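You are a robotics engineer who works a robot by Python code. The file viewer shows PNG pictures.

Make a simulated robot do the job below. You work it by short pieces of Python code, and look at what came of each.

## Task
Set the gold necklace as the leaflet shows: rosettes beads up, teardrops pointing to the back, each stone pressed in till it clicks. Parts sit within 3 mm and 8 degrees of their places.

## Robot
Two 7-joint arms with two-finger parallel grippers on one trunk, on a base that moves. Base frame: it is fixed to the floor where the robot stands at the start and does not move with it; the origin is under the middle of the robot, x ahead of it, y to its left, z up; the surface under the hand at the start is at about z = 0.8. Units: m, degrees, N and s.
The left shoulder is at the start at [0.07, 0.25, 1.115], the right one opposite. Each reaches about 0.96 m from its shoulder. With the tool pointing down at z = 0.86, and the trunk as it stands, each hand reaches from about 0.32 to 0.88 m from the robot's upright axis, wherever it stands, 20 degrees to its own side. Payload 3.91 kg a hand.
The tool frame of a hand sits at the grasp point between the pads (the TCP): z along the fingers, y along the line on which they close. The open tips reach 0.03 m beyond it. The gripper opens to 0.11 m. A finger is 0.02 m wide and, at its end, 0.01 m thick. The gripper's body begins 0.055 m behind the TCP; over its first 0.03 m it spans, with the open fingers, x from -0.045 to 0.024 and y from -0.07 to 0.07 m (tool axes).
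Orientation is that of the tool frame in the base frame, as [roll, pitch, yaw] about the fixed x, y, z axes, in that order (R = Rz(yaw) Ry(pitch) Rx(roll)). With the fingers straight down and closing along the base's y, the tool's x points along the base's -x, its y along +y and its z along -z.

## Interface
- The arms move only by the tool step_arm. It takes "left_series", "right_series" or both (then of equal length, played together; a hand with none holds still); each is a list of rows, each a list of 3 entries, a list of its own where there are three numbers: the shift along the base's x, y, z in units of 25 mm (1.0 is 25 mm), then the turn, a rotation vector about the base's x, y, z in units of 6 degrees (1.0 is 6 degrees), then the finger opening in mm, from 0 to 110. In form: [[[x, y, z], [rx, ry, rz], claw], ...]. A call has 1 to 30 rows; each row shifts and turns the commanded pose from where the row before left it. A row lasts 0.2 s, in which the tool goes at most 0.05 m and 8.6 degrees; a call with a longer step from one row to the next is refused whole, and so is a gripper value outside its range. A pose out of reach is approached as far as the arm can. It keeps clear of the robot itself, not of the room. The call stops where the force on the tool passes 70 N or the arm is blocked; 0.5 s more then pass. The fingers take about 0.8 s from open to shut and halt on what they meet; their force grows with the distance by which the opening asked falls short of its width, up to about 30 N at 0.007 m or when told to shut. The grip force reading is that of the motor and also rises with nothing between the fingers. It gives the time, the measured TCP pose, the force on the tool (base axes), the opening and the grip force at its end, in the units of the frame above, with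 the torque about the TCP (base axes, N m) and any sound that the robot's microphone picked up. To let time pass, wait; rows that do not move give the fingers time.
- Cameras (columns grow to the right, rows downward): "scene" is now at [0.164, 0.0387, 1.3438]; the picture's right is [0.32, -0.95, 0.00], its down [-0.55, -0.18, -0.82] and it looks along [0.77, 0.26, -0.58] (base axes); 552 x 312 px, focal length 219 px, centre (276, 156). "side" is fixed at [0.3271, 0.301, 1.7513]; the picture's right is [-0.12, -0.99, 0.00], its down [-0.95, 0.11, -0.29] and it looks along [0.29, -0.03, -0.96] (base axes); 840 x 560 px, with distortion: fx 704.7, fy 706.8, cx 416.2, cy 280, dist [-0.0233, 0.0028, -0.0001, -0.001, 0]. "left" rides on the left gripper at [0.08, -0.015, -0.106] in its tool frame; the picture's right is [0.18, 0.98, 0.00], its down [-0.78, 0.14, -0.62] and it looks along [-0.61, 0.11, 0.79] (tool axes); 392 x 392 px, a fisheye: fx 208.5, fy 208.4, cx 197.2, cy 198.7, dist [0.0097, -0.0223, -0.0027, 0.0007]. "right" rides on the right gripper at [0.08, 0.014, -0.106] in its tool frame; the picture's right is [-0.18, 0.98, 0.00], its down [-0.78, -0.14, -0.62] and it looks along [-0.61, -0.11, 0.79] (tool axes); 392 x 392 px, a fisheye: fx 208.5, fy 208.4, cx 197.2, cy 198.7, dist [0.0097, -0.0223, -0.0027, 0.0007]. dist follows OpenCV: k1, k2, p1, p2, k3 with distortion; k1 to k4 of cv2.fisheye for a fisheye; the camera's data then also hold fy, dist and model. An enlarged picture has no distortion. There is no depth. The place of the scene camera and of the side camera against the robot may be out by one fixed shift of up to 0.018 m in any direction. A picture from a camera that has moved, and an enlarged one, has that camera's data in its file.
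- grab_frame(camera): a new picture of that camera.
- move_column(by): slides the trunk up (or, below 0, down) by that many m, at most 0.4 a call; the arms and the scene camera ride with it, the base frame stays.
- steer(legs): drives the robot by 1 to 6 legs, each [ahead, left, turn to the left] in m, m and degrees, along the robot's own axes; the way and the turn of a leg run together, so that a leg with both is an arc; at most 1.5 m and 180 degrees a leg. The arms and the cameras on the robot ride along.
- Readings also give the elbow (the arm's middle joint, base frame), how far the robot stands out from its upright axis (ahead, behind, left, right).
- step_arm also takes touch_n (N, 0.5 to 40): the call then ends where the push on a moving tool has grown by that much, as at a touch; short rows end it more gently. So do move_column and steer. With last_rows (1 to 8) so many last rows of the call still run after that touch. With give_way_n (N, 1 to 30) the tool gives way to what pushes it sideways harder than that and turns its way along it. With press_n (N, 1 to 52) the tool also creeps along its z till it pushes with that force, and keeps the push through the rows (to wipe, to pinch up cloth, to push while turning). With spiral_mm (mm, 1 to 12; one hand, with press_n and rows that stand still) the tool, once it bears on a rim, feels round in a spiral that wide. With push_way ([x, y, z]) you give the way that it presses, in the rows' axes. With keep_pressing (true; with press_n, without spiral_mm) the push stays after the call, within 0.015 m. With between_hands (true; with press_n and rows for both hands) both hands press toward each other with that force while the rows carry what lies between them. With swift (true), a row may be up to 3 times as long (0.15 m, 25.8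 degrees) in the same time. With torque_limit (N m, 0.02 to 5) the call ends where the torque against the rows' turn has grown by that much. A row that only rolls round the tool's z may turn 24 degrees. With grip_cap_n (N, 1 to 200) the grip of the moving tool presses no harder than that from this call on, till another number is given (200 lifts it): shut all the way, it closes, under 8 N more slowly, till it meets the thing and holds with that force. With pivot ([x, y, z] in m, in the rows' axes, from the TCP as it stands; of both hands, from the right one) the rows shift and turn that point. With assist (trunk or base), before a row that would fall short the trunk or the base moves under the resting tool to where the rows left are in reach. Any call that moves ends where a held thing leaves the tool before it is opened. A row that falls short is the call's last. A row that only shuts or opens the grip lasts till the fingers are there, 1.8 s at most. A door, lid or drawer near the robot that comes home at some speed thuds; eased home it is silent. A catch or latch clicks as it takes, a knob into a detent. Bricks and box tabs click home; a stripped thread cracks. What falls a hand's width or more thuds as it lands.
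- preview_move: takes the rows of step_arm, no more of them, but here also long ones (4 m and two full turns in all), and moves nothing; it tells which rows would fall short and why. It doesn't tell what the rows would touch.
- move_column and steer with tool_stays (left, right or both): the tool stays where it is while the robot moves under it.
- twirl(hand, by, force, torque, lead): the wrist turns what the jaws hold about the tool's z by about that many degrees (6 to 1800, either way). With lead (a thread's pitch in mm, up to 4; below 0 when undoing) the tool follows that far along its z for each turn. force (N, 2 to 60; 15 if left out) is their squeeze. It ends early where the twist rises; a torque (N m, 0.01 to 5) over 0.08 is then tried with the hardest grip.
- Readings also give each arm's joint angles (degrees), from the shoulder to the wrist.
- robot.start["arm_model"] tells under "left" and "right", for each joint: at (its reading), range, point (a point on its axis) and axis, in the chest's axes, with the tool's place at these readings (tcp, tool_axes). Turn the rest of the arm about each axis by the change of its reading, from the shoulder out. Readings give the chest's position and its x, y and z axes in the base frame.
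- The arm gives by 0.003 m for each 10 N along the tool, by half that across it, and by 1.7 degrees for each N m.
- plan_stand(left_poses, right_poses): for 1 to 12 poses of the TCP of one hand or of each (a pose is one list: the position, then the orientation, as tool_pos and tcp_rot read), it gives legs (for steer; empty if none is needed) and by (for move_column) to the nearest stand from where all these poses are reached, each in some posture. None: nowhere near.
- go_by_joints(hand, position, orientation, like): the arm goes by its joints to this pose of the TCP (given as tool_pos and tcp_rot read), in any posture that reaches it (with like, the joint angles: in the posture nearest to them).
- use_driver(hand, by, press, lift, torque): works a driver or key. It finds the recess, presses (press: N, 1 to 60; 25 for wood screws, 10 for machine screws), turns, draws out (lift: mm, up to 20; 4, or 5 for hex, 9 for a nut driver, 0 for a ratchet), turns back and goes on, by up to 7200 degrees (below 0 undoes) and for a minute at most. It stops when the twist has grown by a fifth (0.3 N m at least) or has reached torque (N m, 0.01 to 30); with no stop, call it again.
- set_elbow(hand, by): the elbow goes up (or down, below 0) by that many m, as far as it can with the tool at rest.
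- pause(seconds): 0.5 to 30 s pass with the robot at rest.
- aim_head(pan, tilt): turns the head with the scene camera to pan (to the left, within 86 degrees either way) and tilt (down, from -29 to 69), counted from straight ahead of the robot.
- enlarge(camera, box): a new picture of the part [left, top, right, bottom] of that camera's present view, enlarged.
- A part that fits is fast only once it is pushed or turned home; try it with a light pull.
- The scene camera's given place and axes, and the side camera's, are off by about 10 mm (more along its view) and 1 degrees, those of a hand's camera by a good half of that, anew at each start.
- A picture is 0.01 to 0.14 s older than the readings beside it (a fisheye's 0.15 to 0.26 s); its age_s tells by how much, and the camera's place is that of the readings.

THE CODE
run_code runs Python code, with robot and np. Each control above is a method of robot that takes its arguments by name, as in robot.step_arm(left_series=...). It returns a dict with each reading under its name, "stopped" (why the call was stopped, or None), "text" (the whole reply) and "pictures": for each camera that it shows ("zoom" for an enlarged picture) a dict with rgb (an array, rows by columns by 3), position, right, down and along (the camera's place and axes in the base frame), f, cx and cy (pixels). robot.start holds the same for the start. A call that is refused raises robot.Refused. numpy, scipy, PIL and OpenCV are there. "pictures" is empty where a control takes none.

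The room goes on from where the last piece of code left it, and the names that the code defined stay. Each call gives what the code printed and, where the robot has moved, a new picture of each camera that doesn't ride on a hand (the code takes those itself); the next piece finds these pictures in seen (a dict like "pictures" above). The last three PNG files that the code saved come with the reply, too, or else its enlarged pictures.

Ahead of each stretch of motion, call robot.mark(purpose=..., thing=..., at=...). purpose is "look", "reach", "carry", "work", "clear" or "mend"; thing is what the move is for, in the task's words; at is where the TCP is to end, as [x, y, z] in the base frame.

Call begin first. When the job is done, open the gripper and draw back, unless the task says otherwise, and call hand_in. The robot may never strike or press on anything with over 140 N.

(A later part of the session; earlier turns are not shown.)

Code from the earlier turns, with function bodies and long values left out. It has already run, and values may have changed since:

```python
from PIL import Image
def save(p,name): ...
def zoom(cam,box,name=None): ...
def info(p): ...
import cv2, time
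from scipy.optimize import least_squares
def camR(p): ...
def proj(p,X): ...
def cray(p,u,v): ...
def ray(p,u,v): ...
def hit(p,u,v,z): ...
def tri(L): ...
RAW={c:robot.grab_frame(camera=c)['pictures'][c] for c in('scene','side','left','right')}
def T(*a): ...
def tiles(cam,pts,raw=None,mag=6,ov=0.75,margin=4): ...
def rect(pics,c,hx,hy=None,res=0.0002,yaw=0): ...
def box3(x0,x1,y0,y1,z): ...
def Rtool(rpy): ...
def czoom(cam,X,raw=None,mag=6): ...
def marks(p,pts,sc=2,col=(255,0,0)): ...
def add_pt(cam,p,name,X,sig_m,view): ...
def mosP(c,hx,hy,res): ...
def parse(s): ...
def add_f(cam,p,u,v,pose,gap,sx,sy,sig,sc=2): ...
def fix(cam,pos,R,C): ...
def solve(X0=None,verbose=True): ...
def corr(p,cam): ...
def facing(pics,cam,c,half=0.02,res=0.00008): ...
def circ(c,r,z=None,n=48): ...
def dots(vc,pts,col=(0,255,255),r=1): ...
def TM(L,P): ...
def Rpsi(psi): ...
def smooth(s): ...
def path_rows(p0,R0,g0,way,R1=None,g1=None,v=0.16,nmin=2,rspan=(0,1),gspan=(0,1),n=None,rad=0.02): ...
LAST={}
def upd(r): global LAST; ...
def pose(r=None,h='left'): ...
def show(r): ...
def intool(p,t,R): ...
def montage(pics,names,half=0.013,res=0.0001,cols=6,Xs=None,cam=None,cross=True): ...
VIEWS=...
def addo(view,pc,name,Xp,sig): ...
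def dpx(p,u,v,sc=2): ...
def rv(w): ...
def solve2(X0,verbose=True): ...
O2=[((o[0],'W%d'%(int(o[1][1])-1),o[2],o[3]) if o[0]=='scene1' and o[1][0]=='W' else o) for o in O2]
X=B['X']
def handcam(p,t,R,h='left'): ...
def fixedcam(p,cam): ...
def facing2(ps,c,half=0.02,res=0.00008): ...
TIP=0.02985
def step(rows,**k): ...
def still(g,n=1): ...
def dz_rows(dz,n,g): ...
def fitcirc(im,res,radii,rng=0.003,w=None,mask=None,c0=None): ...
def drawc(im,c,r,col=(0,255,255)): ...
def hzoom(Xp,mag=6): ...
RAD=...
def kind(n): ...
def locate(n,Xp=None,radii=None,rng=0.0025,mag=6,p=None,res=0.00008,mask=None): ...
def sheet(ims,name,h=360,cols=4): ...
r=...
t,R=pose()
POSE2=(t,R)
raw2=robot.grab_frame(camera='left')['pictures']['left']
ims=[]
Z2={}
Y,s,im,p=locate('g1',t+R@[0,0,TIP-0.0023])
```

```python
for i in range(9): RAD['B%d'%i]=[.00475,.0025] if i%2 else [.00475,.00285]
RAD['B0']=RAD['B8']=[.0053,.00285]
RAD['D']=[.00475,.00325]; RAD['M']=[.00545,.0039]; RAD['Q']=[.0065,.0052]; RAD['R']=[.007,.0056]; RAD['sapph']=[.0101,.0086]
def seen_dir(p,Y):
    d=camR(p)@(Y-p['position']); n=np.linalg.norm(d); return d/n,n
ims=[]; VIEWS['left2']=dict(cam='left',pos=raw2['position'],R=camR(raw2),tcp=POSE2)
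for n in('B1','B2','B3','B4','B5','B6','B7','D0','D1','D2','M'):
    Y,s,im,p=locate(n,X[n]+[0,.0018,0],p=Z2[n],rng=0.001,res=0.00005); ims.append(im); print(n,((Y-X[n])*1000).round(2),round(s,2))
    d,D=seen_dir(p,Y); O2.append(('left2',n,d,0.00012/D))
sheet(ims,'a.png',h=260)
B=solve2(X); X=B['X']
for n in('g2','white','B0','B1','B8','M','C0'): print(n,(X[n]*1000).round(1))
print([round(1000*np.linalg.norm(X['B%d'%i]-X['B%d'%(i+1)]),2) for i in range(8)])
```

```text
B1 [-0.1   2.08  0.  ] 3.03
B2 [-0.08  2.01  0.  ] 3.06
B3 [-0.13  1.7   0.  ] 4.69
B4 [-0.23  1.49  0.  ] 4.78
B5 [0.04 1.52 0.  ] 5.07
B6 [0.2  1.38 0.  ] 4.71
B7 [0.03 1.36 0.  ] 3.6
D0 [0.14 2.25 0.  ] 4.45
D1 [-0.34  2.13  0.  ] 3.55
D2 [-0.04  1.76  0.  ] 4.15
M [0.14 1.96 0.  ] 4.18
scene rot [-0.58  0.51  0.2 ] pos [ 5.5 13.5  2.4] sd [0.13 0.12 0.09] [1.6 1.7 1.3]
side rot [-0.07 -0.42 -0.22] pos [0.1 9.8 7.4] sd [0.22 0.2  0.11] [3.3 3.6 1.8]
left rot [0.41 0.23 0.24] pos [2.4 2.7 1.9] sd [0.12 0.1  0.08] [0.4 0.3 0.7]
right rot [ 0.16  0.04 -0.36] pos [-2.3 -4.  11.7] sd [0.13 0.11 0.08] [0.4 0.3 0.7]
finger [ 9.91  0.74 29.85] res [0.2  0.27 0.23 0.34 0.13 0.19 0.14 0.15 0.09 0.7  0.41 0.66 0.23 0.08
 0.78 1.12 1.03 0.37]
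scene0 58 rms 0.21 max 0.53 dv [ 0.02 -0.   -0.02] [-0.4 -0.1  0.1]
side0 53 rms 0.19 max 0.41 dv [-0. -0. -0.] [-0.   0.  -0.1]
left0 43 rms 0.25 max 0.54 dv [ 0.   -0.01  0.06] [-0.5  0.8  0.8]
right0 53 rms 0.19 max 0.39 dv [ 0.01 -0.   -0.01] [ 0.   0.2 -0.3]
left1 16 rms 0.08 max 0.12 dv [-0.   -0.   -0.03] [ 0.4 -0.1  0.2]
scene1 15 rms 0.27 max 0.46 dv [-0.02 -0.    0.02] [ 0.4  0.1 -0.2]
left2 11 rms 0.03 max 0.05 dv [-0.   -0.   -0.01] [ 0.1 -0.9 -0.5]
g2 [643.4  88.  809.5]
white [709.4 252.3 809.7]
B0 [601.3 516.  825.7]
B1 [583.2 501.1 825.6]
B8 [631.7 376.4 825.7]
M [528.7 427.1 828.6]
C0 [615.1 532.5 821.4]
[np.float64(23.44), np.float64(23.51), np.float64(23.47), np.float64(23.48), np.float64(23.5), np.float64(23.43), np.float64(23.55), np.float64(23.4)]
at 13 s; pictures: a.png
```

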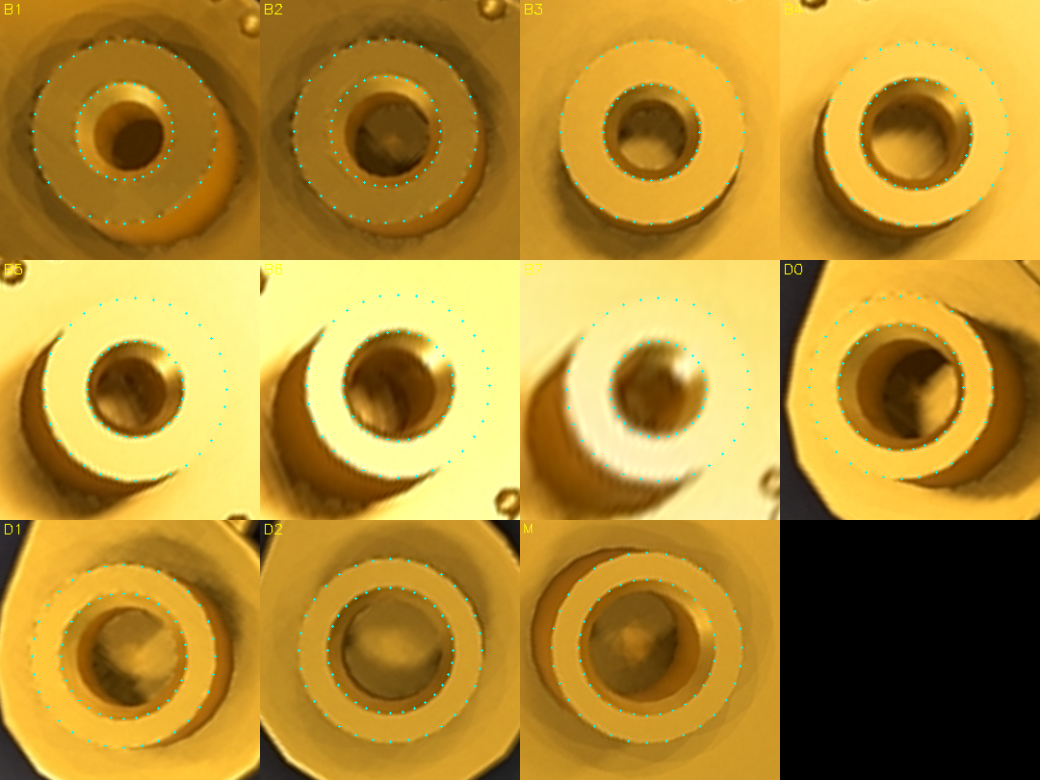

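```python
def arcfit():
    Q=np.array([X['B%d'%i][:2] for i in range(9)]); w=np.array([.4,1,1,1,1,1,1,1,.4])
    f=lambda x:np.c_[x[0]+x[2]*np.cos(x[3]+x[4]*(np.arange(9)-4)),x[1]+x[2]*np.sin(x[3]+x[4]*(np.arange(9)-4))]
    s=least_squares(lambda x:((f(x)-Q)*w[:,None]).ravel()*1000,[.644,.451,.08,np.radians(192),0.29]); return s.x,f(s.x),(f(s.x)-Q)*1000
ax,AQ,ae=arcfit(); print(ax[:3],np.degrees(ax[3:]),ae.round(2).tolist())
def pnp(names,Xs=None,rng=0.003,show_=None,mag=6):
    """true TCP pose in the map from the hand camera"""
    Xs=Xs or X; t,R=pose(); m=B['M']['left']; obs=[]; ims=[]; pics={}; off=np.zeros(3)
    first=[]
    for n in names:
        try: p=hzoom(Xs[n],mag)
        except robot.Refused: continue
        Y,s,im,p=locate(n,Xs[n],p=p,rng=rng,res=0.0001); pics[n]=p; first.append(Y-Xs[n])
    off=np.median(first,0)
    for n,p in pics.items():
        Y,s,im,p=locate(n,Xs[n]+off,p=p,rng=0.0009,res=0.00006); ims.append(im); d,D=seen_dir(p,Y); obs.append((n,d,D,s))
    def mod(x):
        tt=t+x[:3]; RR=rv(x[3:])@R; return tt,RR,tt+RR@m[0],m[1]@RR.T
    def res(x,parts=False):
        tt,RR,o,Rc=mod(x); e=[]
        for n,d,D,s in obs:
            v=Rc@(Xs[n]-o); e.append(v-np.linalg.norm(v)*d)
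        if parts: return np.linalg.norm(e,axis=1)
        return np.r_[np.ravel(e)/0.0001,x[:3]/0.001,x[3:]/0.0012]
    s=least_squares(res,np.r_[-off,0,0,0],loss='soft_l1',x_scale=0.001); tt,RR,_,_=mod(s.x); e=res(s.x,True)
    print('  pnp true',(tt*1000).round(2),'true-read',(s.x[:3]*1000).round(2),np.degrees(s.x[3:]).round(2),'res',{o[0]:round(1000*float(k),2) for o,k in zip(obs,e)})
    global PNP; PNP=dict(obs=obs,ims=ims,read=(t,R))
    return tt,RR
held=np.array([-.00146,-.00002,TIP-0.0023])
t,R=B['tc']['left2']; tgt=np.r_[AQ[0],X['B0'][2]]
goal=np.r_[tgt[:2]-(Rpsi(33.7)@held)[:2],tgt[2]+TIP+0.001]; print('from',t*1000,'goal',goal*1000)
r=step(path_rows(t,R,17.5,[goal],None,n=2))
t,R=pnp(['B1','B2','B3','B4','D0','D1','D2'])
print('err',((tgt-(t+R@held))*1000).round(2))
p=hzoom(t+R@held); Image.fromarray(marks(p,[])).save('b.png')
```

```text
[0.63932053 0.45118438 0.07515042] [192.28705509  17.97519631] [[0.03, 0.0], [-0.01, -0.02], [-0.01, 0.02], [0.01, 0.0], [-0.02, -0.0], [0.01, 0.03], [0.04, -0.02], [-0.03, -0.01], [0.06, 0.03]]
from [602.44148777 513.85445643 863.2354756 ] goal [600.08166233 515.21831695 856.57147421]
t 13.5 stop None pos [599.9 513.8 856.6] rot [-179.9, -0.1, -146.1] F [-0.2, 0.6, -0.1] T [0.01, -0.02, 0.01] gap 0.0204 gf 12.1 {}
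  pnp true [599.68 514.68 857.19] true-read [-0.22  0.88  0.59] [ 0.   -0.   -0.01] res {'B1': 0.08, 'B2': 0.05, 'B3': 0.01, 'B4': 0.03, 'D0': 0.03, 'D1': 0.03, 'D2': 0.05}
err [ 0.42  0.6  -3.91]
at 14 s; pictures: scene, side, b.png
```

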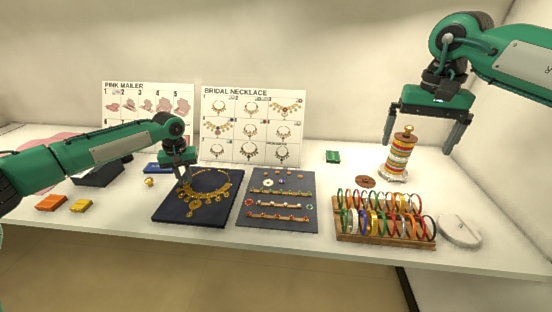

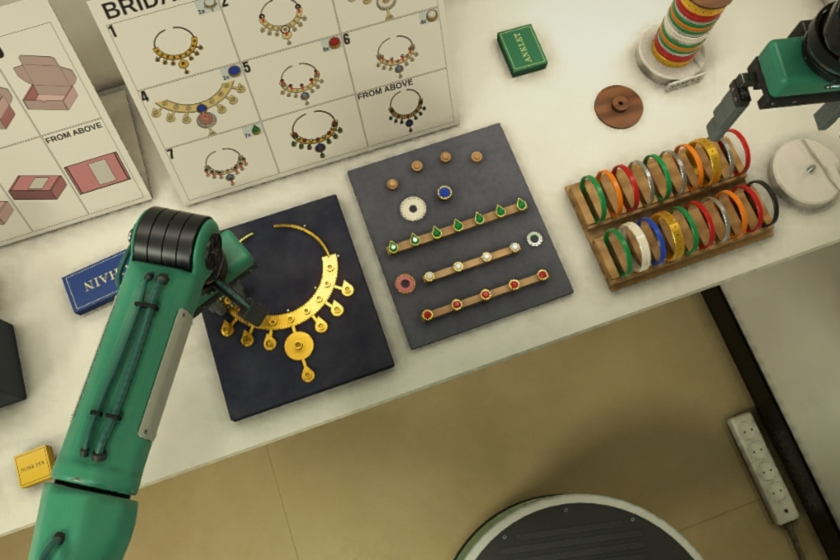

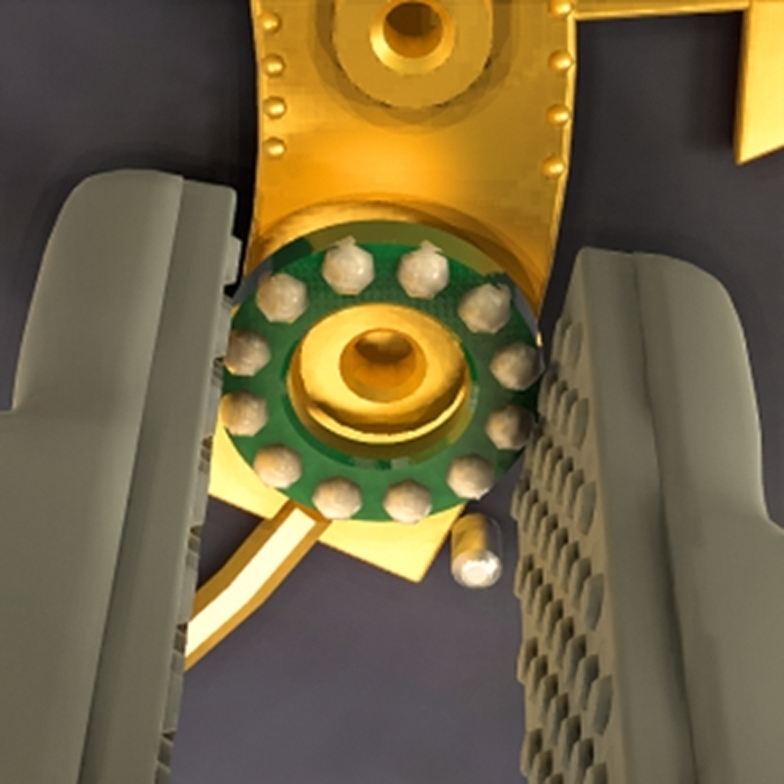

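```python
for i in range(9): X['B%d'%i]=np.r_[AQ[i],X['B%d'%i][2]]
ZB=X['C0'][2]
e=tgt-(t+R@held)
rows=[[[e[0]/.025,e[1]/.025,-0.0008/.025],[0,0,0],17.5]]+dz_rows(ZB+TIP+0.0001-(t[2]-0.0008),3,17.5)
r=step(rows,touch_n=2.5)
t,R=pnp(['B1','B2','B3','B4','D0','D1','D2'])
print('err',((tgt-(t+R@held))*1000).round(2),'tip above band',1000*(t[2]-TIP-ZB))
p=hzoom(t+R@held); Image.fromarray(marks(p,[])).save('b.png')
```

```text
t 15.1 stop stopped in row 4 (left hand): the force on the tool changed by as much as was asked; the commanded pose now lies on the row's line, as far along as the tool got pos [600.1 514.5 853. ] rot [-180.0, 0.0, -146.1] F [-0.6, 0.1, 1.1] T [0.03, 0.02, -0.01] gap 0.0204 gf 11.6 {}
   >> ["stopped in row 4 (left hand): the force on the tool changed by as much as was asked; the commanded pose now lies on the row's line, as far along as the tool got"]
  pnp true [600.63 515.26 852.06] true-read [ 0.53  0.76 -0.94] [-0. -0.  0.] res {'B1': 0.03, 'B2': 0.02, 'B3': 0.03, 'B4': 0.01, 'D0': 0.02, 'D1': 0.03, 'D2': 0.04}
err [-0.55 -0.05  1.21] tip above band 0.763006275909528
at 15 s; pictures: scene, side, b.png
```

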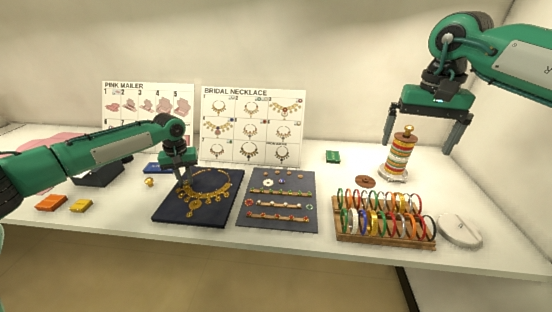

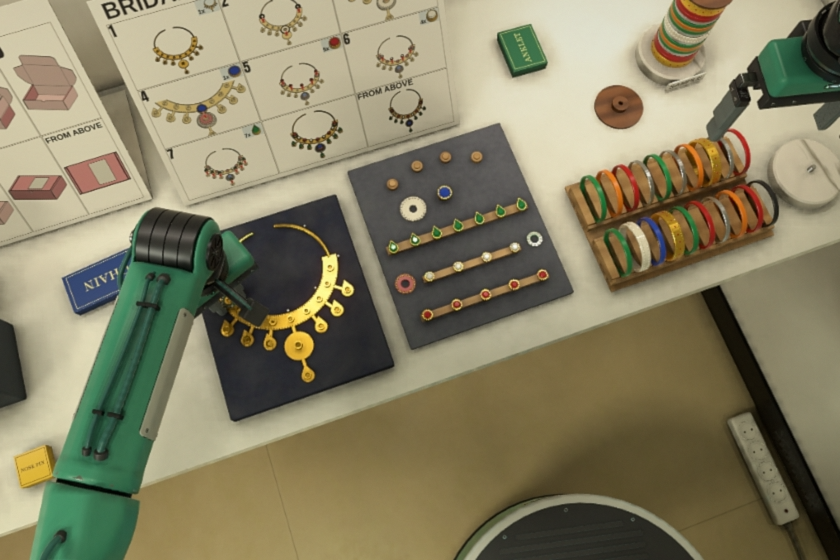

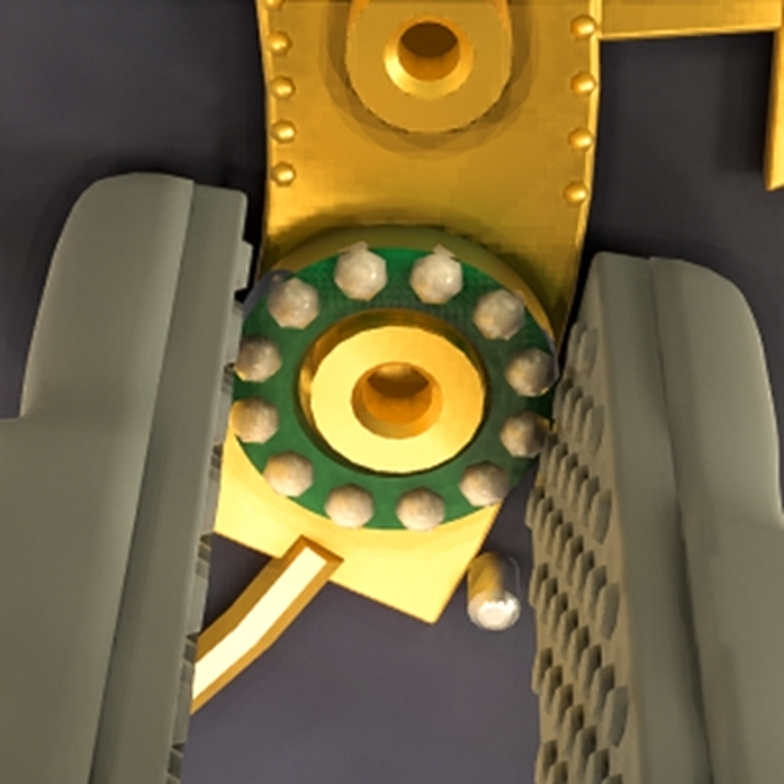

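```python
ZM=X['g2'][2]-0.0025
def travel(t,R,g0,goal,psi,g1,up=0.035,v=0.16,zt=0.862):
    """lift, cross over, come down, in one curve"""
    zc=zt+TIP
    return path_rows(t,R,g0,[[t[0],t[1],zc],[goal[0],goal[1],zc],goal],Rpsi(psi),g1,v=v,rad=0.012,rspan=(0.15,0.85),gspan=(0.25,0.7))
robot.mark(purpose='clear',thing='green rosette',at=t.tolist())
r=step(still(26.5,1))
goal=np.r_[X['g2'][:2],ZM+TIP+0.008]
robot.mark(purpose='reach',thing='second green rosette',at=(goal-[0,0,.008]).tolist())
rows=travel(t,R,26.5,goal,-50,28); print(len(rows))
r=step(rows); print(goal*1000)
t,R=pnp(['g2','Q3','Q2','R4','R3'])
p=hzoom(t+R@[0,0,TIP+.003],4); Image.fromarray(marks(p,[])).save('b.png')
p=czoom('side',X['B1'],RAW['side']); save(p,'a.png')
```

```text
t 16.3 stop None pos [598.2 515.4 851.9] rot [-180.0, -0.1, -146.1] F [-0.1, 0.3, 0.5] T [0.02, 0.01, 0.03] gap 0.0264 gf 0.0 {}
22
t 21.2 stop None pos [642.1  88.  845.8] rot [-179.5, 0.1, 129.9] F [0.1, -0.2, -0.8] T [-0.02, 0.03, 0.02] gap 0.0272 gf 0.0 {}
[643.43558218  88.01889151 844.86372604]
  pnp true [641.33  88.03 845.72] true-read [-0.77  0.03 -0.08] [0.01 0.02 0.02] res {'g2': 0.19, 'Q3': 0.08, 'Q2': 0.03, 'R4': 0.17, 'R3': 0.07}
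at 21 s; pictures: scene, side, b.png, a.png
```

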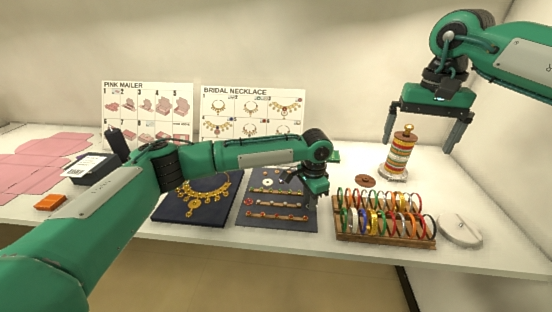

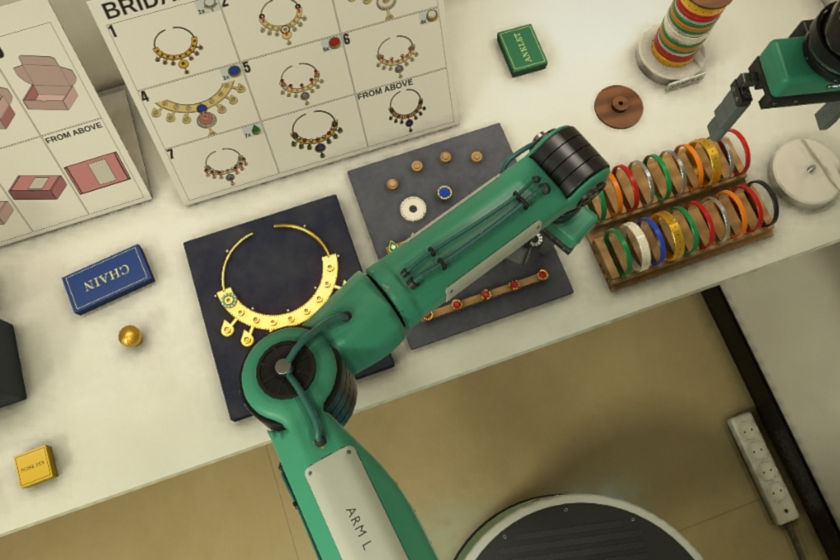

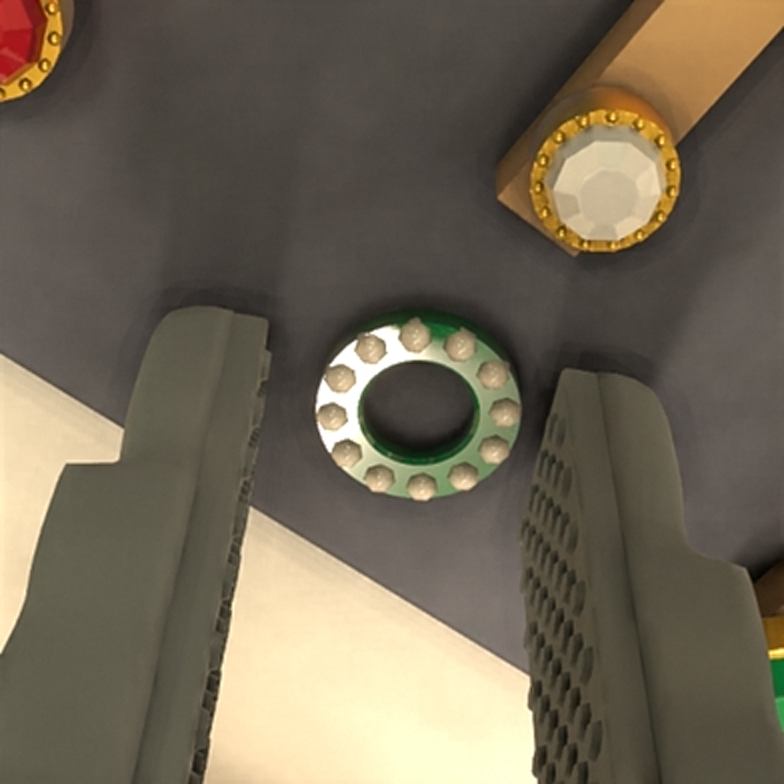

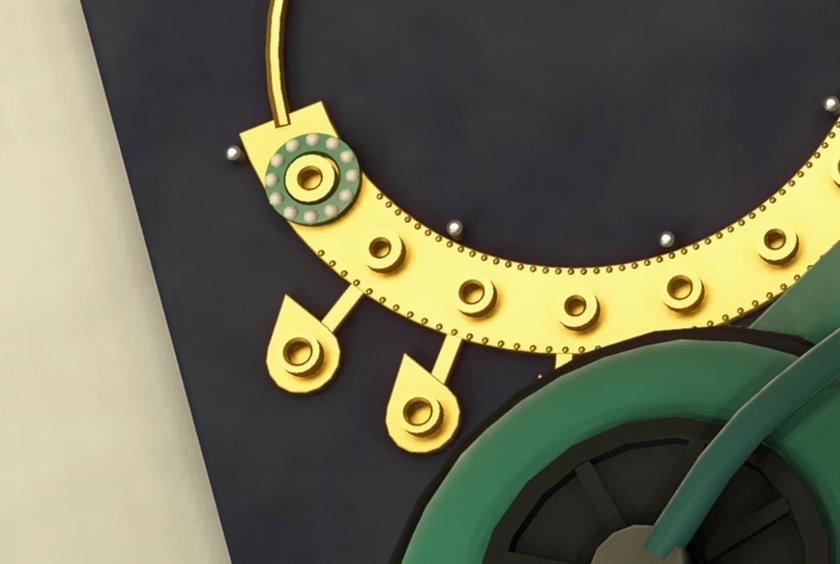

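```python
def add_view(name):
    VIEWS[name]=dict(cam='left',pos=None,R=None,tcp=PNP['read'])
    for n,d,D,s in PNP['obs']: O2.append((name,n,d,0.00012/D))
add_view('left3')
def pick_rosette(n,t,R,psi,g0,gc):
    goal=np.r_[X[n][:2],ZM+TIP+0.0012]
    rows=path_rows(t,R,g0,[goal+[0,0,0.003],goal],Rpsi(psi),g0,n=3)+dz_rows(-0.0024,4,g0)
    r=step(rows,touch_n=1.5); return r
r=pick_rosette('g2',t,R,-50,28,17.5)
t,R=pnp(['g2','Q3','Q2','R4','R3']); print('tip above mat',1000*(t[2]-TIP-ZM),'in tool',((X['g2']-t)@R*1000).round(2))
```

```text
t 22.9 stop stopped in row 6 (left hand): the force on the tool changed by as much as was asked; the commanded pose now lies on the row's line, as far along as the tool got pos [643.8  87.4 838.5] rot [179.8, -0.2, 129.9] F [0.1, -0.5, -0.3] T [-0.01, 0.02, -0.01] gap 0.0272 gf 0.1 {}
   >> ["stopped in row 6 (left hand): the force on the tool changed by as much as was asked; the commanded pose now lies on the row's line, as far along as the tool got"]
  pnp true [643.6   86.8  837.81] true-read [-0.2  -0.6  -0.69] [0.01 0.02 0.03] res {'g2': 0.34, 'Q3': 0.06, 'Q2': 0.02, 'R4': 0.23, 'R3': 0.06}
tip above mat 0.9475624331033439 in tool [ 0.93  0.57 28.3 ]
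at 23 s; pictures: scene, side, 175_zoom.png, 176_zoom.png, 177_zoom.png
```

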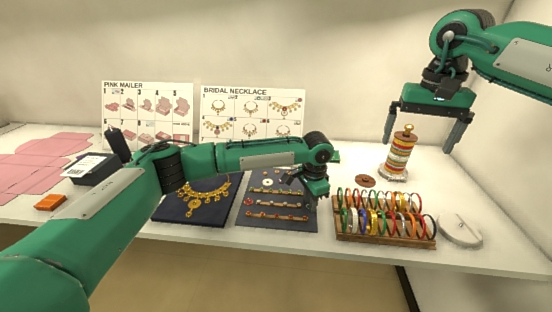

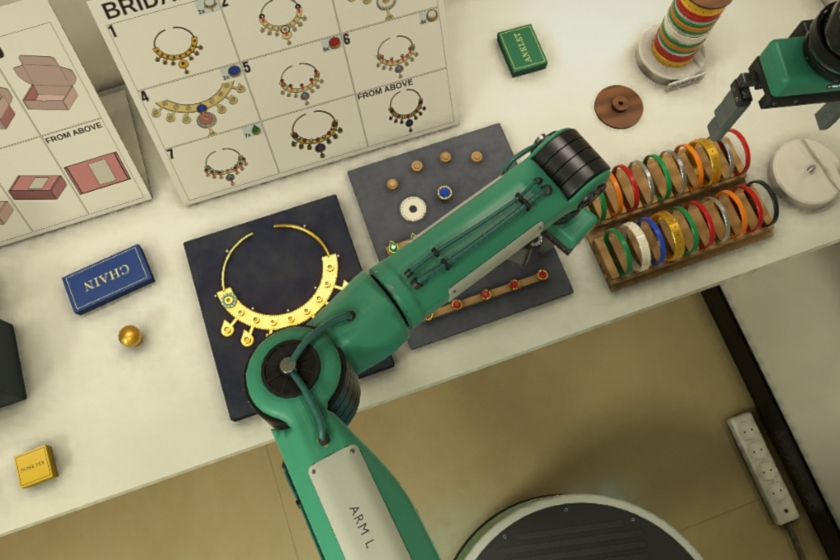

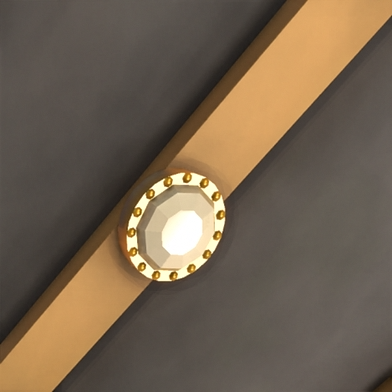

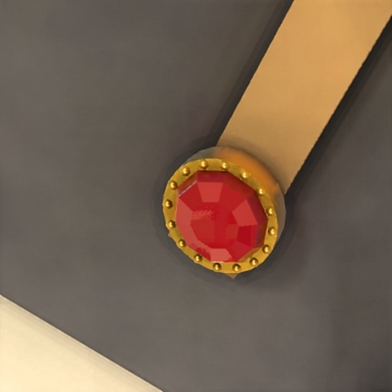

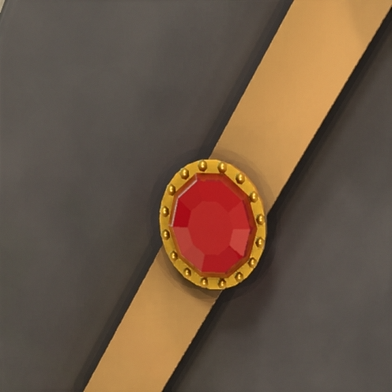

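```python
add_view('left4')
hz=((X['g2']-t)@R)
r=step(still(17.5,1))
def held_pos(n,h0,rng=0.002):
    t,R=pose(); Y,s,im,p=locate(n,t+R@h0,rng=rng,res=0.00006); h=(Y-t)@R; print('  held',(h*1000).round(2),round(s,2)); return h,im,p
if 0.018<r['left_finger_gap']<0.0225 and r['left_finger_force']>4:
    held=np.array([hz[0],0,hz[2]]); psi=-5.7; tgt=X['B8']
    goal=np.r_[tgt[:2]-(Rpsi(psi)@held)[:2],tgt[2]+TIP+0.003]
    robot.mark(purpose='carry',thing='second green rosette',at=[goal[0],goal[1],float(ZB+TIP)])
    rows=travel(t,R,17.5,goal,psi,17.5); r=step(rows); print(goal*1000,len(rows))
    t,R=pnp(['B7','B6','B5','D6','D5','D4','M'])
    held,im,p=held_pos('g2',held); print('err',((tgt-(t+R@held))*1000).round(2))
    sheet([im,marks(p,[])],'b.png',h=600)
```

```text
t 24.2 stop None pos [644.1  88.5 836.9] rot [179.9, -0.3, 129.9] F [0.4, -0.2, 0.5] T [-0.01, 0.01, 0.02] gap 0.0205 gf 11.5 {}
t 27.9 stop None pos [634.5 379.9 858.3] rot [180.0, 0.3, 174.3] F [-0.9, -0.1, 0.6] T [0.0, 0.0, 0.03] gap 0.0205 gf 11.8 {}
[632.63421857 376.32806739 858.54297036] 12
  pnp true [633.46 379.42 857.9 ] true-read [-1.04 -0.48 -0.4 ] [-0.01  0.01 -0.03] res {'B7': 0.11, 'B6': 0.04, 'B5': 0.05, 'D6': 0.13, 'D5': 0.04, 'D4': 0.15, 'M': 0.02}
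  held [ 1.800e-01 -1.000e-02  2.831e+01] 3.17
err [-1.71 -2.98 -3.9 ]
at 28 s; pictures: scene, side, b.png
```

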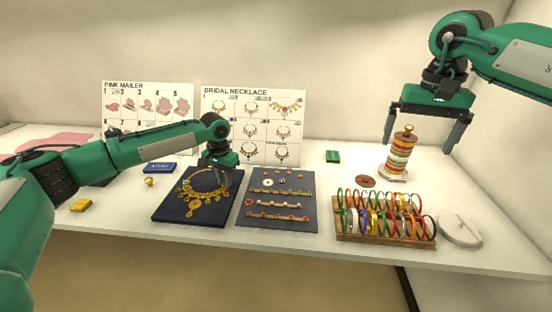

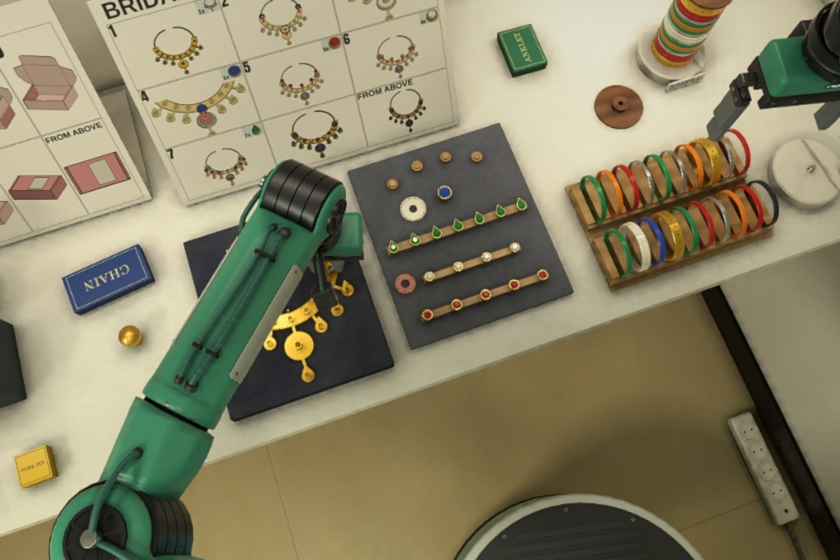

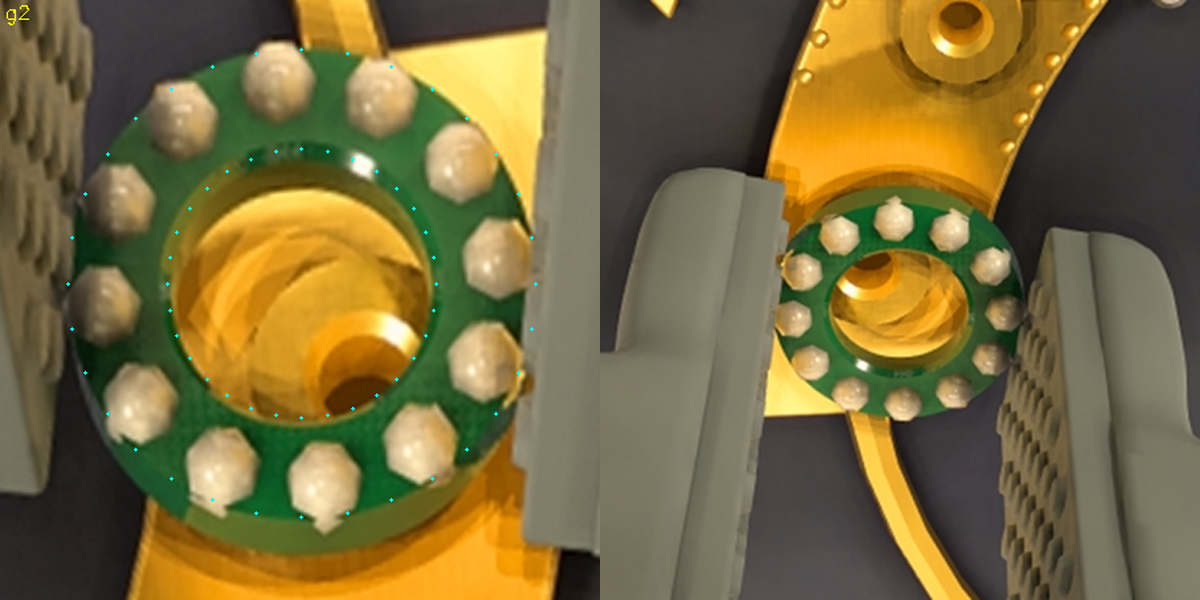

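```python
add_view('left5')
def show(r):
    print('t',r['time_s'],'pos',(np.array(r['left_tool_pos'])*1000).round(1),'rot',r['left_tcp_rot'],'F',r['left_force'],'gap',r['left_finger_gap'],'gf',r['left_finger_force'],'| chest',(np.array(r['chest position'])*1000).round(1),r['chest axes'][2][:2],'base',r['robot x, y, heading'])
show(LAST)
e=tgt-(t+R@held); goal=t+[e[0],e[1],-0.001]
r=step(path_rows(t,R,17.5,[goal],None,n=2)+still(17.5,1))
t,R=pnp(['B7','B6','B5','D6','D5','D4','M']); print('goal',goal*1000,'err',((tgt-(t+R@held))*1000).round(2))
Image.fromarray(marks(hzoom(t+R@held),[])).save('b.png')
```

```text
t 27.9 pos [634.5 379.9 858.3] rot [180.0, 0.3, 174.3] F [-0.9, -0.1, 0.6] gap 0.0205 gf 11.8 | chest [   5.7    1.5 1116.8] [0.0044, 0.0009] base [-0.0008, -0.0032, 0.0]
t 28.6 pos [631.  374.9 857.7] rot [180.0, 0.3, 174.3] F [0.1, 0.7, 0.2] gap 0.0205 gf 11.2 | chest [   5.7    1.5 1116.8] [0.0044, 0.0009] base [-0.0008, -0.0032, 0.0]
  pnp true [632.36 376.31 857.23] true-read [ 1.36  1.41 -0.47] [-0.01  0.   -0.04] res {'B7': 0.06, 'B6': 0.03, 'B5': 0.06, 'D6': 0.14, 'D5': 0.05, 'D4': 0.15, 'M': 0.03}
goal [631.7505954  376.43253016 856.89988518] err [-0.61  0.12 -3.23]
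at 29 s; pictures: scene, side, b.png
```

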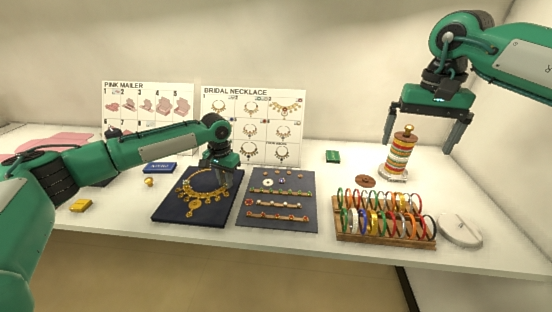

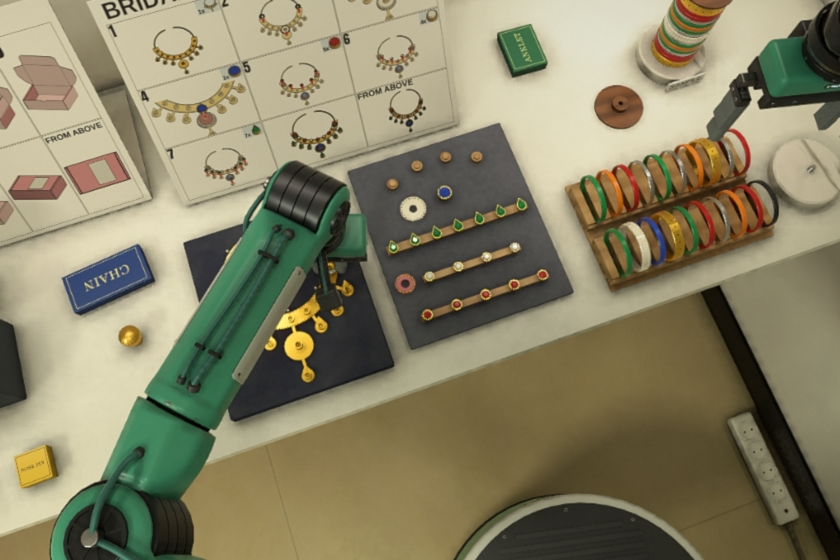

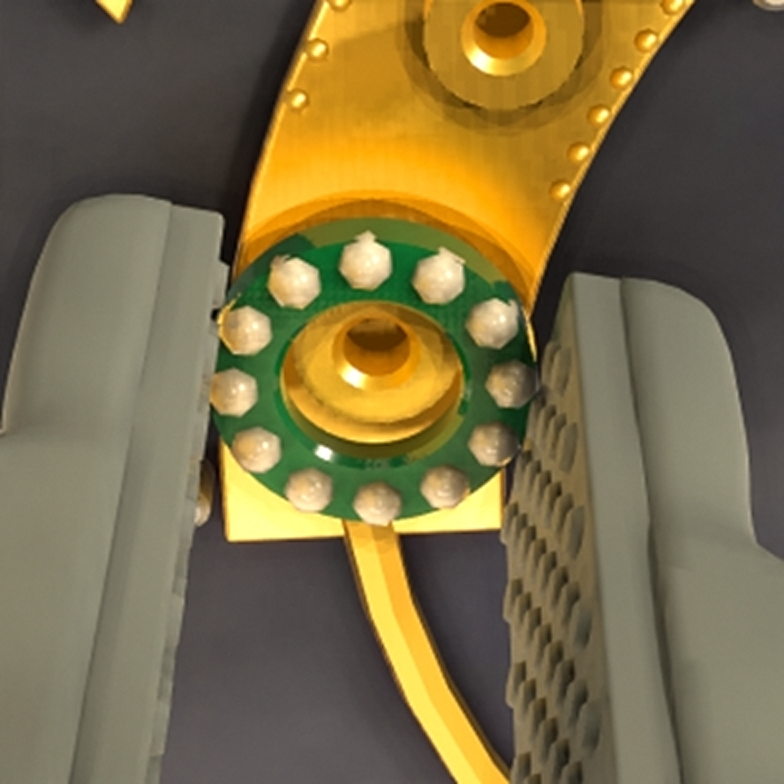

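```python
def lower(t,e,zgoal,g,touch=2.5,gain=0.8,first=0.0006):
    dz=zgoal-(t[2]-first); n=max(2,int(np.ceil(abs(dz)/0.0016)))
    rows=[[[gain*e[0]/.025,gain*e[1]/.025,-first/.025],[0,0,0],g]]+dz_rows(dz,n,g)
    return step(rows,touch_n=touch)
r=lower(t,tgt-(t+R@held),ZB+TIP+0.0001,17.5)
t,R=pnp(['B7','B6','B5','D6','D5','D4','M'])
print('err',((tgt-(t+R@held))*1000).round(2),'tip above band',1000*(t[2]-TIP-ZB))
Image.fromarray(marks(hzoom(t+R@held),[])).save('b.png')
```

```text
t 29.8 pos [630.6 374.7 857.3] rot [180.0, 0.3, 174.5] F [-0.1, 0.8, 0.1] gap 0.0205 gf 11.1 | chest [   5.6    1.5 1116.8] [0.0043, 0.0009] base [-0.0008, -0.0032, 0.0]
   >> ["stopped in row 3 (left hand): the force on the tool changed by as much as was asked; the commanded pose now lies on the row's line, as far along as the tool got"]
  pnp true [631.24 375.42 856.53] true-read [ 0.64  0.72 -0.77] [-0.    0.01 -0.16] res {'B7': 0.12, 'B6': 0.02, 'B5': 0.07, 'D6': 0.12, 'D5': 0.06, 'D4': 0.18, 'M': 0.05}
err [ 0.51  1.01 -2.53] tip above band 5.235226822985828
at 30 s; pictures: scene, side, b.png
```

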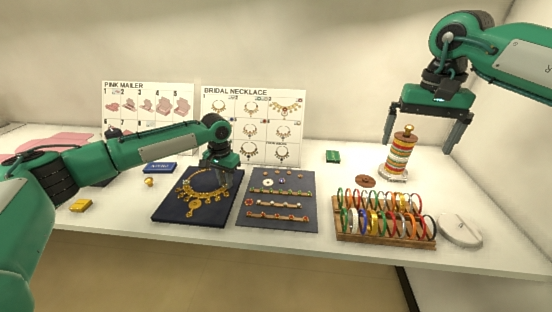

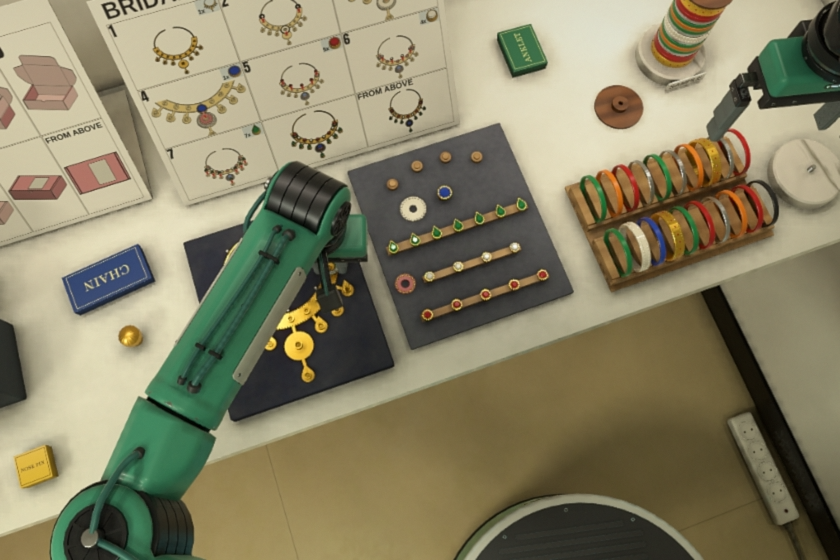

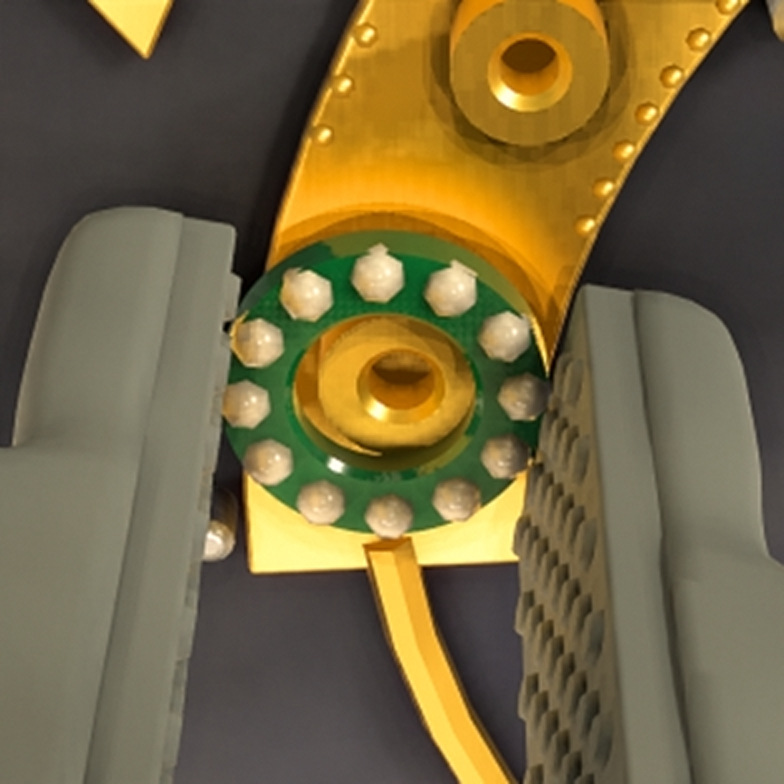

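```python
held,im,p=held_pos('g2',held,0.001)
e=tgt-(t+R@held); t0=t.copy()
r=step([[[0.9*e[0]/.025,0.9*e[1]/.025,0],[0,0,0],17.5]]+still(17.5,1))
t,R=pnp(['B7','B6','B5','D6','D5','D4','M']); print('cmd',0.9*e*1000,'moved',(t-t0)*1000)
print('err',((tgt-(t+R@held))*1000).round(2),'tip above band',1000*(t[2]-TIP-ZB))
Image.fromarray(marks(hzoom(t+R@held),[])).save('b.png')
```

```text
held [1.900e-01 1.000e-02 2.831e+01] 3.32
t 30.3 pos [630.7 374.7 857.3] rot [-179.9, 0.3, 174.3] F [-0.1, -0.5, 0.0] gap 0.0205 gf 12.2 | chest [   5.6    1.4 1116.8] [0.0043, 0.0008] base [-0.0008, -0.0032, 0.0]
  pnp true [631.31 374.9  856.58] true-read [ 0.61  0.2  -0.72] [-0.01  0.01 -0.05] res {'B7': 0.1, 'B6': 0.04, 'B5': 0.07, 'D6': 0.12, 'D5': 0.07, 'D4': 0.15, 'M': 0.04}
cmd [ 0.46734641  0.88823981 -2.27819584] moved [ 0.06981365 -0.51984222  0.04739197]
err [ 0.45  1.56 -2.58] tip above band 5.282618791336846
at 30 s; pictures: scene, side, b.png
```

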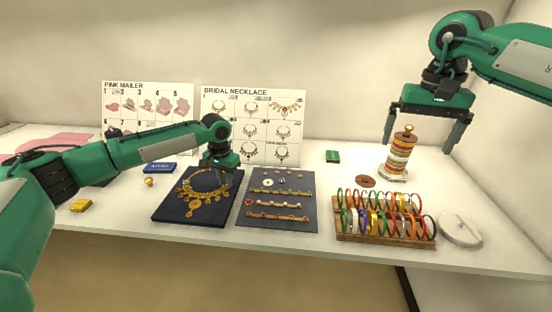

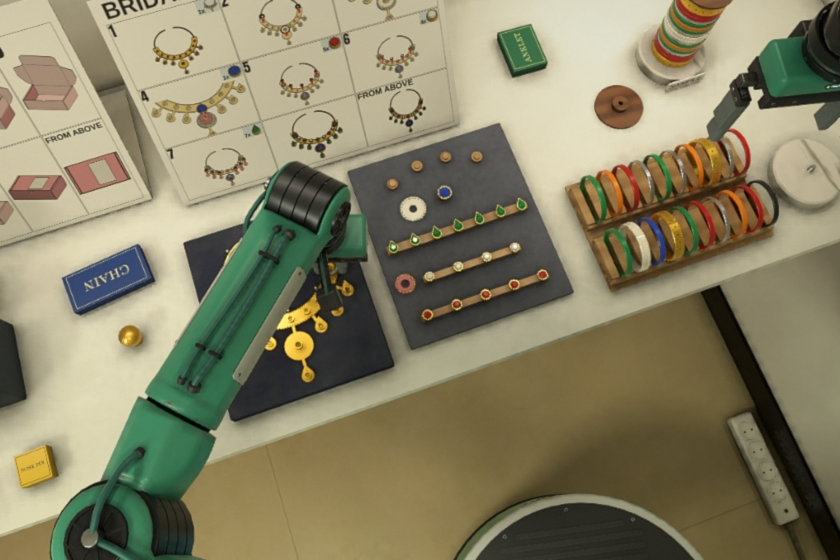

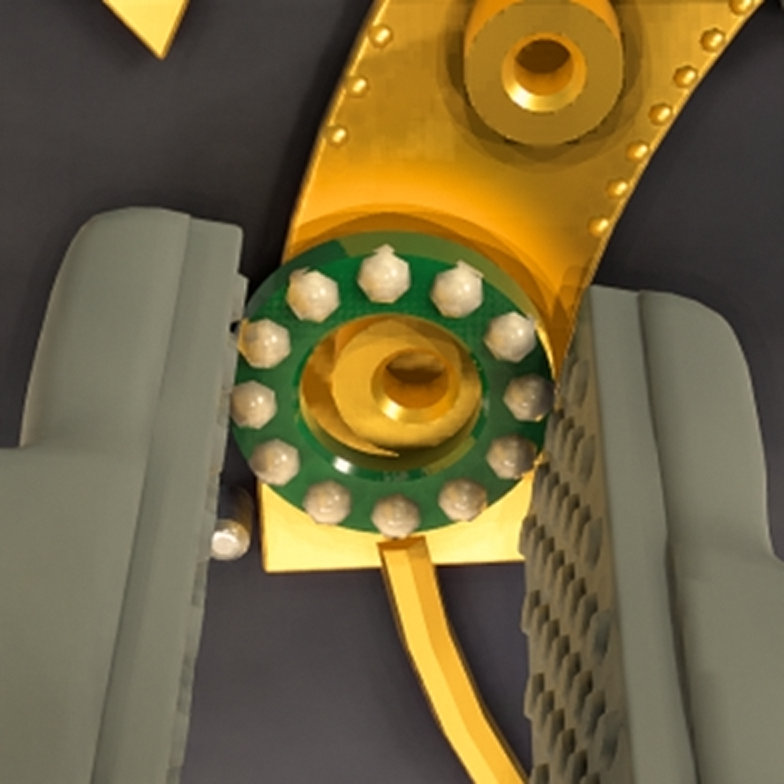

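```python
t0=t.copy()
t,R=pnp(['B7','B6','B5','D4','M']); print('again, no wait',(t-t0)*1000)
r=upd(robot.pause(seconds=1.0)); show(r); print(r['left_joint angles'])
t,R=pnp(['B7','B6','B5','D6','D5','D4','M']); print('moved',(t-t0)*1000)
print('err',((tgt-(t+R@held))*1000).round(2),'tip above band',1000*(t[2]-TIP-ZB))
Image.fromarray(marks(hzoom(t+R@held),[])).save('b.png')
```

```text
pnp true [631.3  374.91 856.46] true-read [ 0.6   0.21 -0.84] [ 0.    0.01 -0.06] res {'B7': 0.06, 'B6': 0.03, 'B5': 0.04, 'D4': 0.14, 'M': 0.04}
again, no wait [-0.00737056  0.01401658 -0.12148104]
t 31.3 pos [630.7 375.2 857.2] rot [-179.9, 0.3, 174.3] F [-0.9, 0.4, 0.8] gap 0.0205 gf 11.6 | chest [   5.6    1.4 1116.8] [0.0043, 0.0008] base [-0.0008, -0.0032, 0.0]
[74.9, 54.9, -78.1, 89.9, 81.1, -89.1, 28.5]
  pnp true [631.32 375.43 856.56] true-read [ 0.62  0.23 -0.64] [-0.01  0.   -0.02] res {'B7': 0.05, 'B6': 0.05, 'B5': 0.08, 'D6': 0.12, 'D5': 0.04, 'D4': 0.14, 'M': 0.02}
moved [ 0.01753     0.52947668 -0.02406675]
err [ 0.43  1.03 -2.55] tip above band 5.258552046078502
at 31 s; pictures: scene, side, b.png
```

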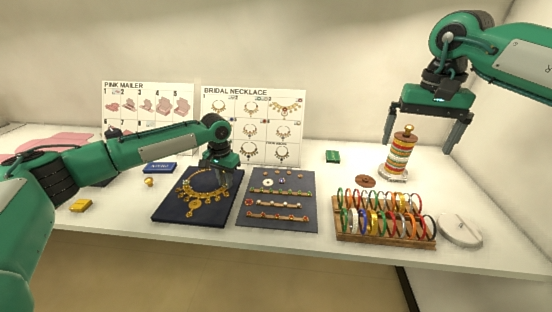

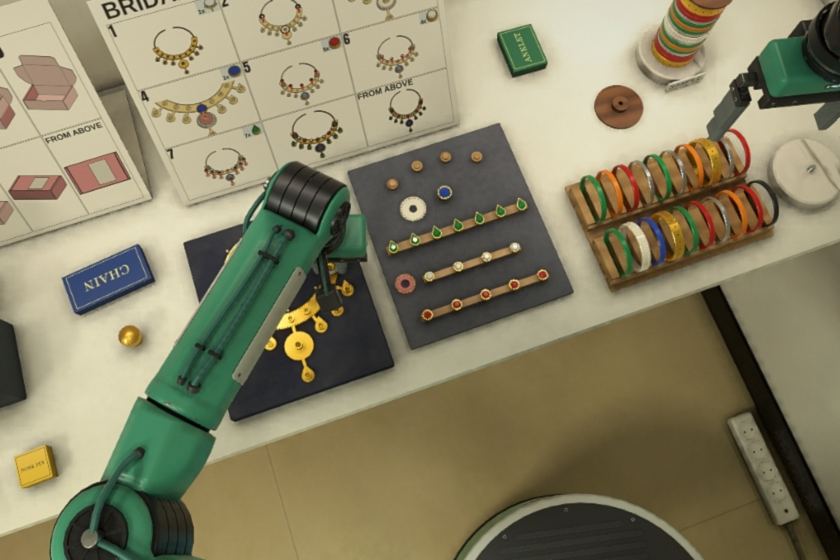

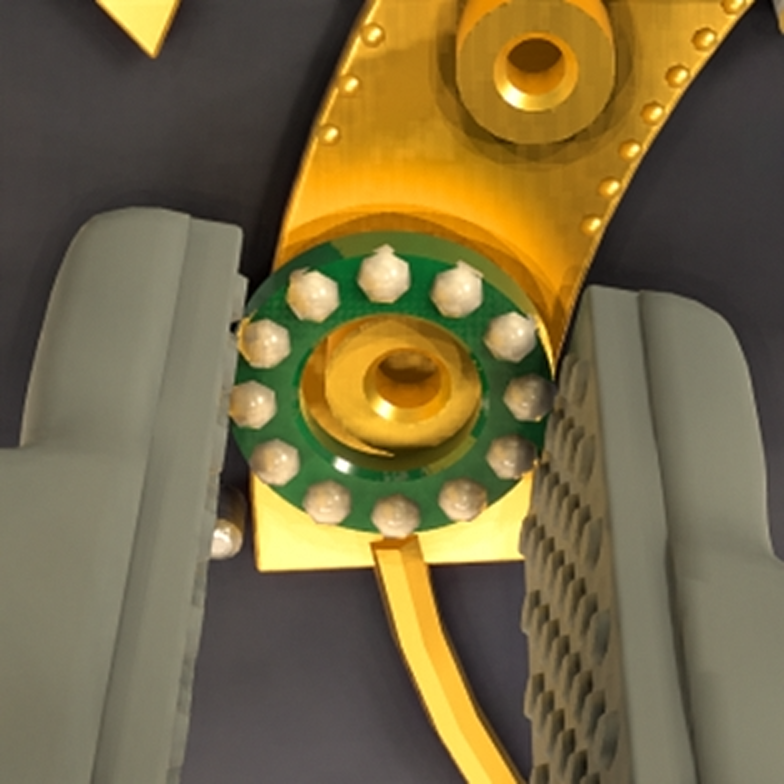

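```python
e=tgt-(t+R@held); t0=t.copy()
r=step([[[e[0]/.025,e[1]/.025,0.0002/.025],[0,0,0],17.5]]+still(17.5,3))
t,R=pnp(['B7','B6','B5','D6','D5','D4','M']); print('cmd',e*1000,'moved',(t-t0)*1000)
print('err',((tgt-(t+R@held))*1000).round(2),'tip above band',1000*(t[2]-TIP-ZB))
Image.fromarray(marks(hzoom(t+R@held),[])).save('b.png')
```

```text
t 32.2 pos [630.9 376.4 856.5] rot [-179.9, 0.3, 174.3] F [-0.8, -0.8, 1.0] gap 0.0205 gf 12.0 | chest [   5.7    1.5 1116.8] [0.0044, 0.0009] base [-0.0008, -0.0032, 0.0]
  pnp true [631.95 377.16 856.17] true-read [ 1.05  0.76 -0.33] [-0.01  0.   -0.02] res {'B7': 0.08, 'B6': 0.05, 'B5': 0.06, 'D6': 0.13, 'D5': 0.05, 'D4': 0.11, 'M': 0.02}
cmd [ 0.43334655  1.02919287 -2.55467616] moved [ 0.62519609  1.73290184 -0.38545653]
err [-0.19 -0.7  -2.17] tip above band 4.87309551493853
at 32 s; pictures: scene, side, b.png
```

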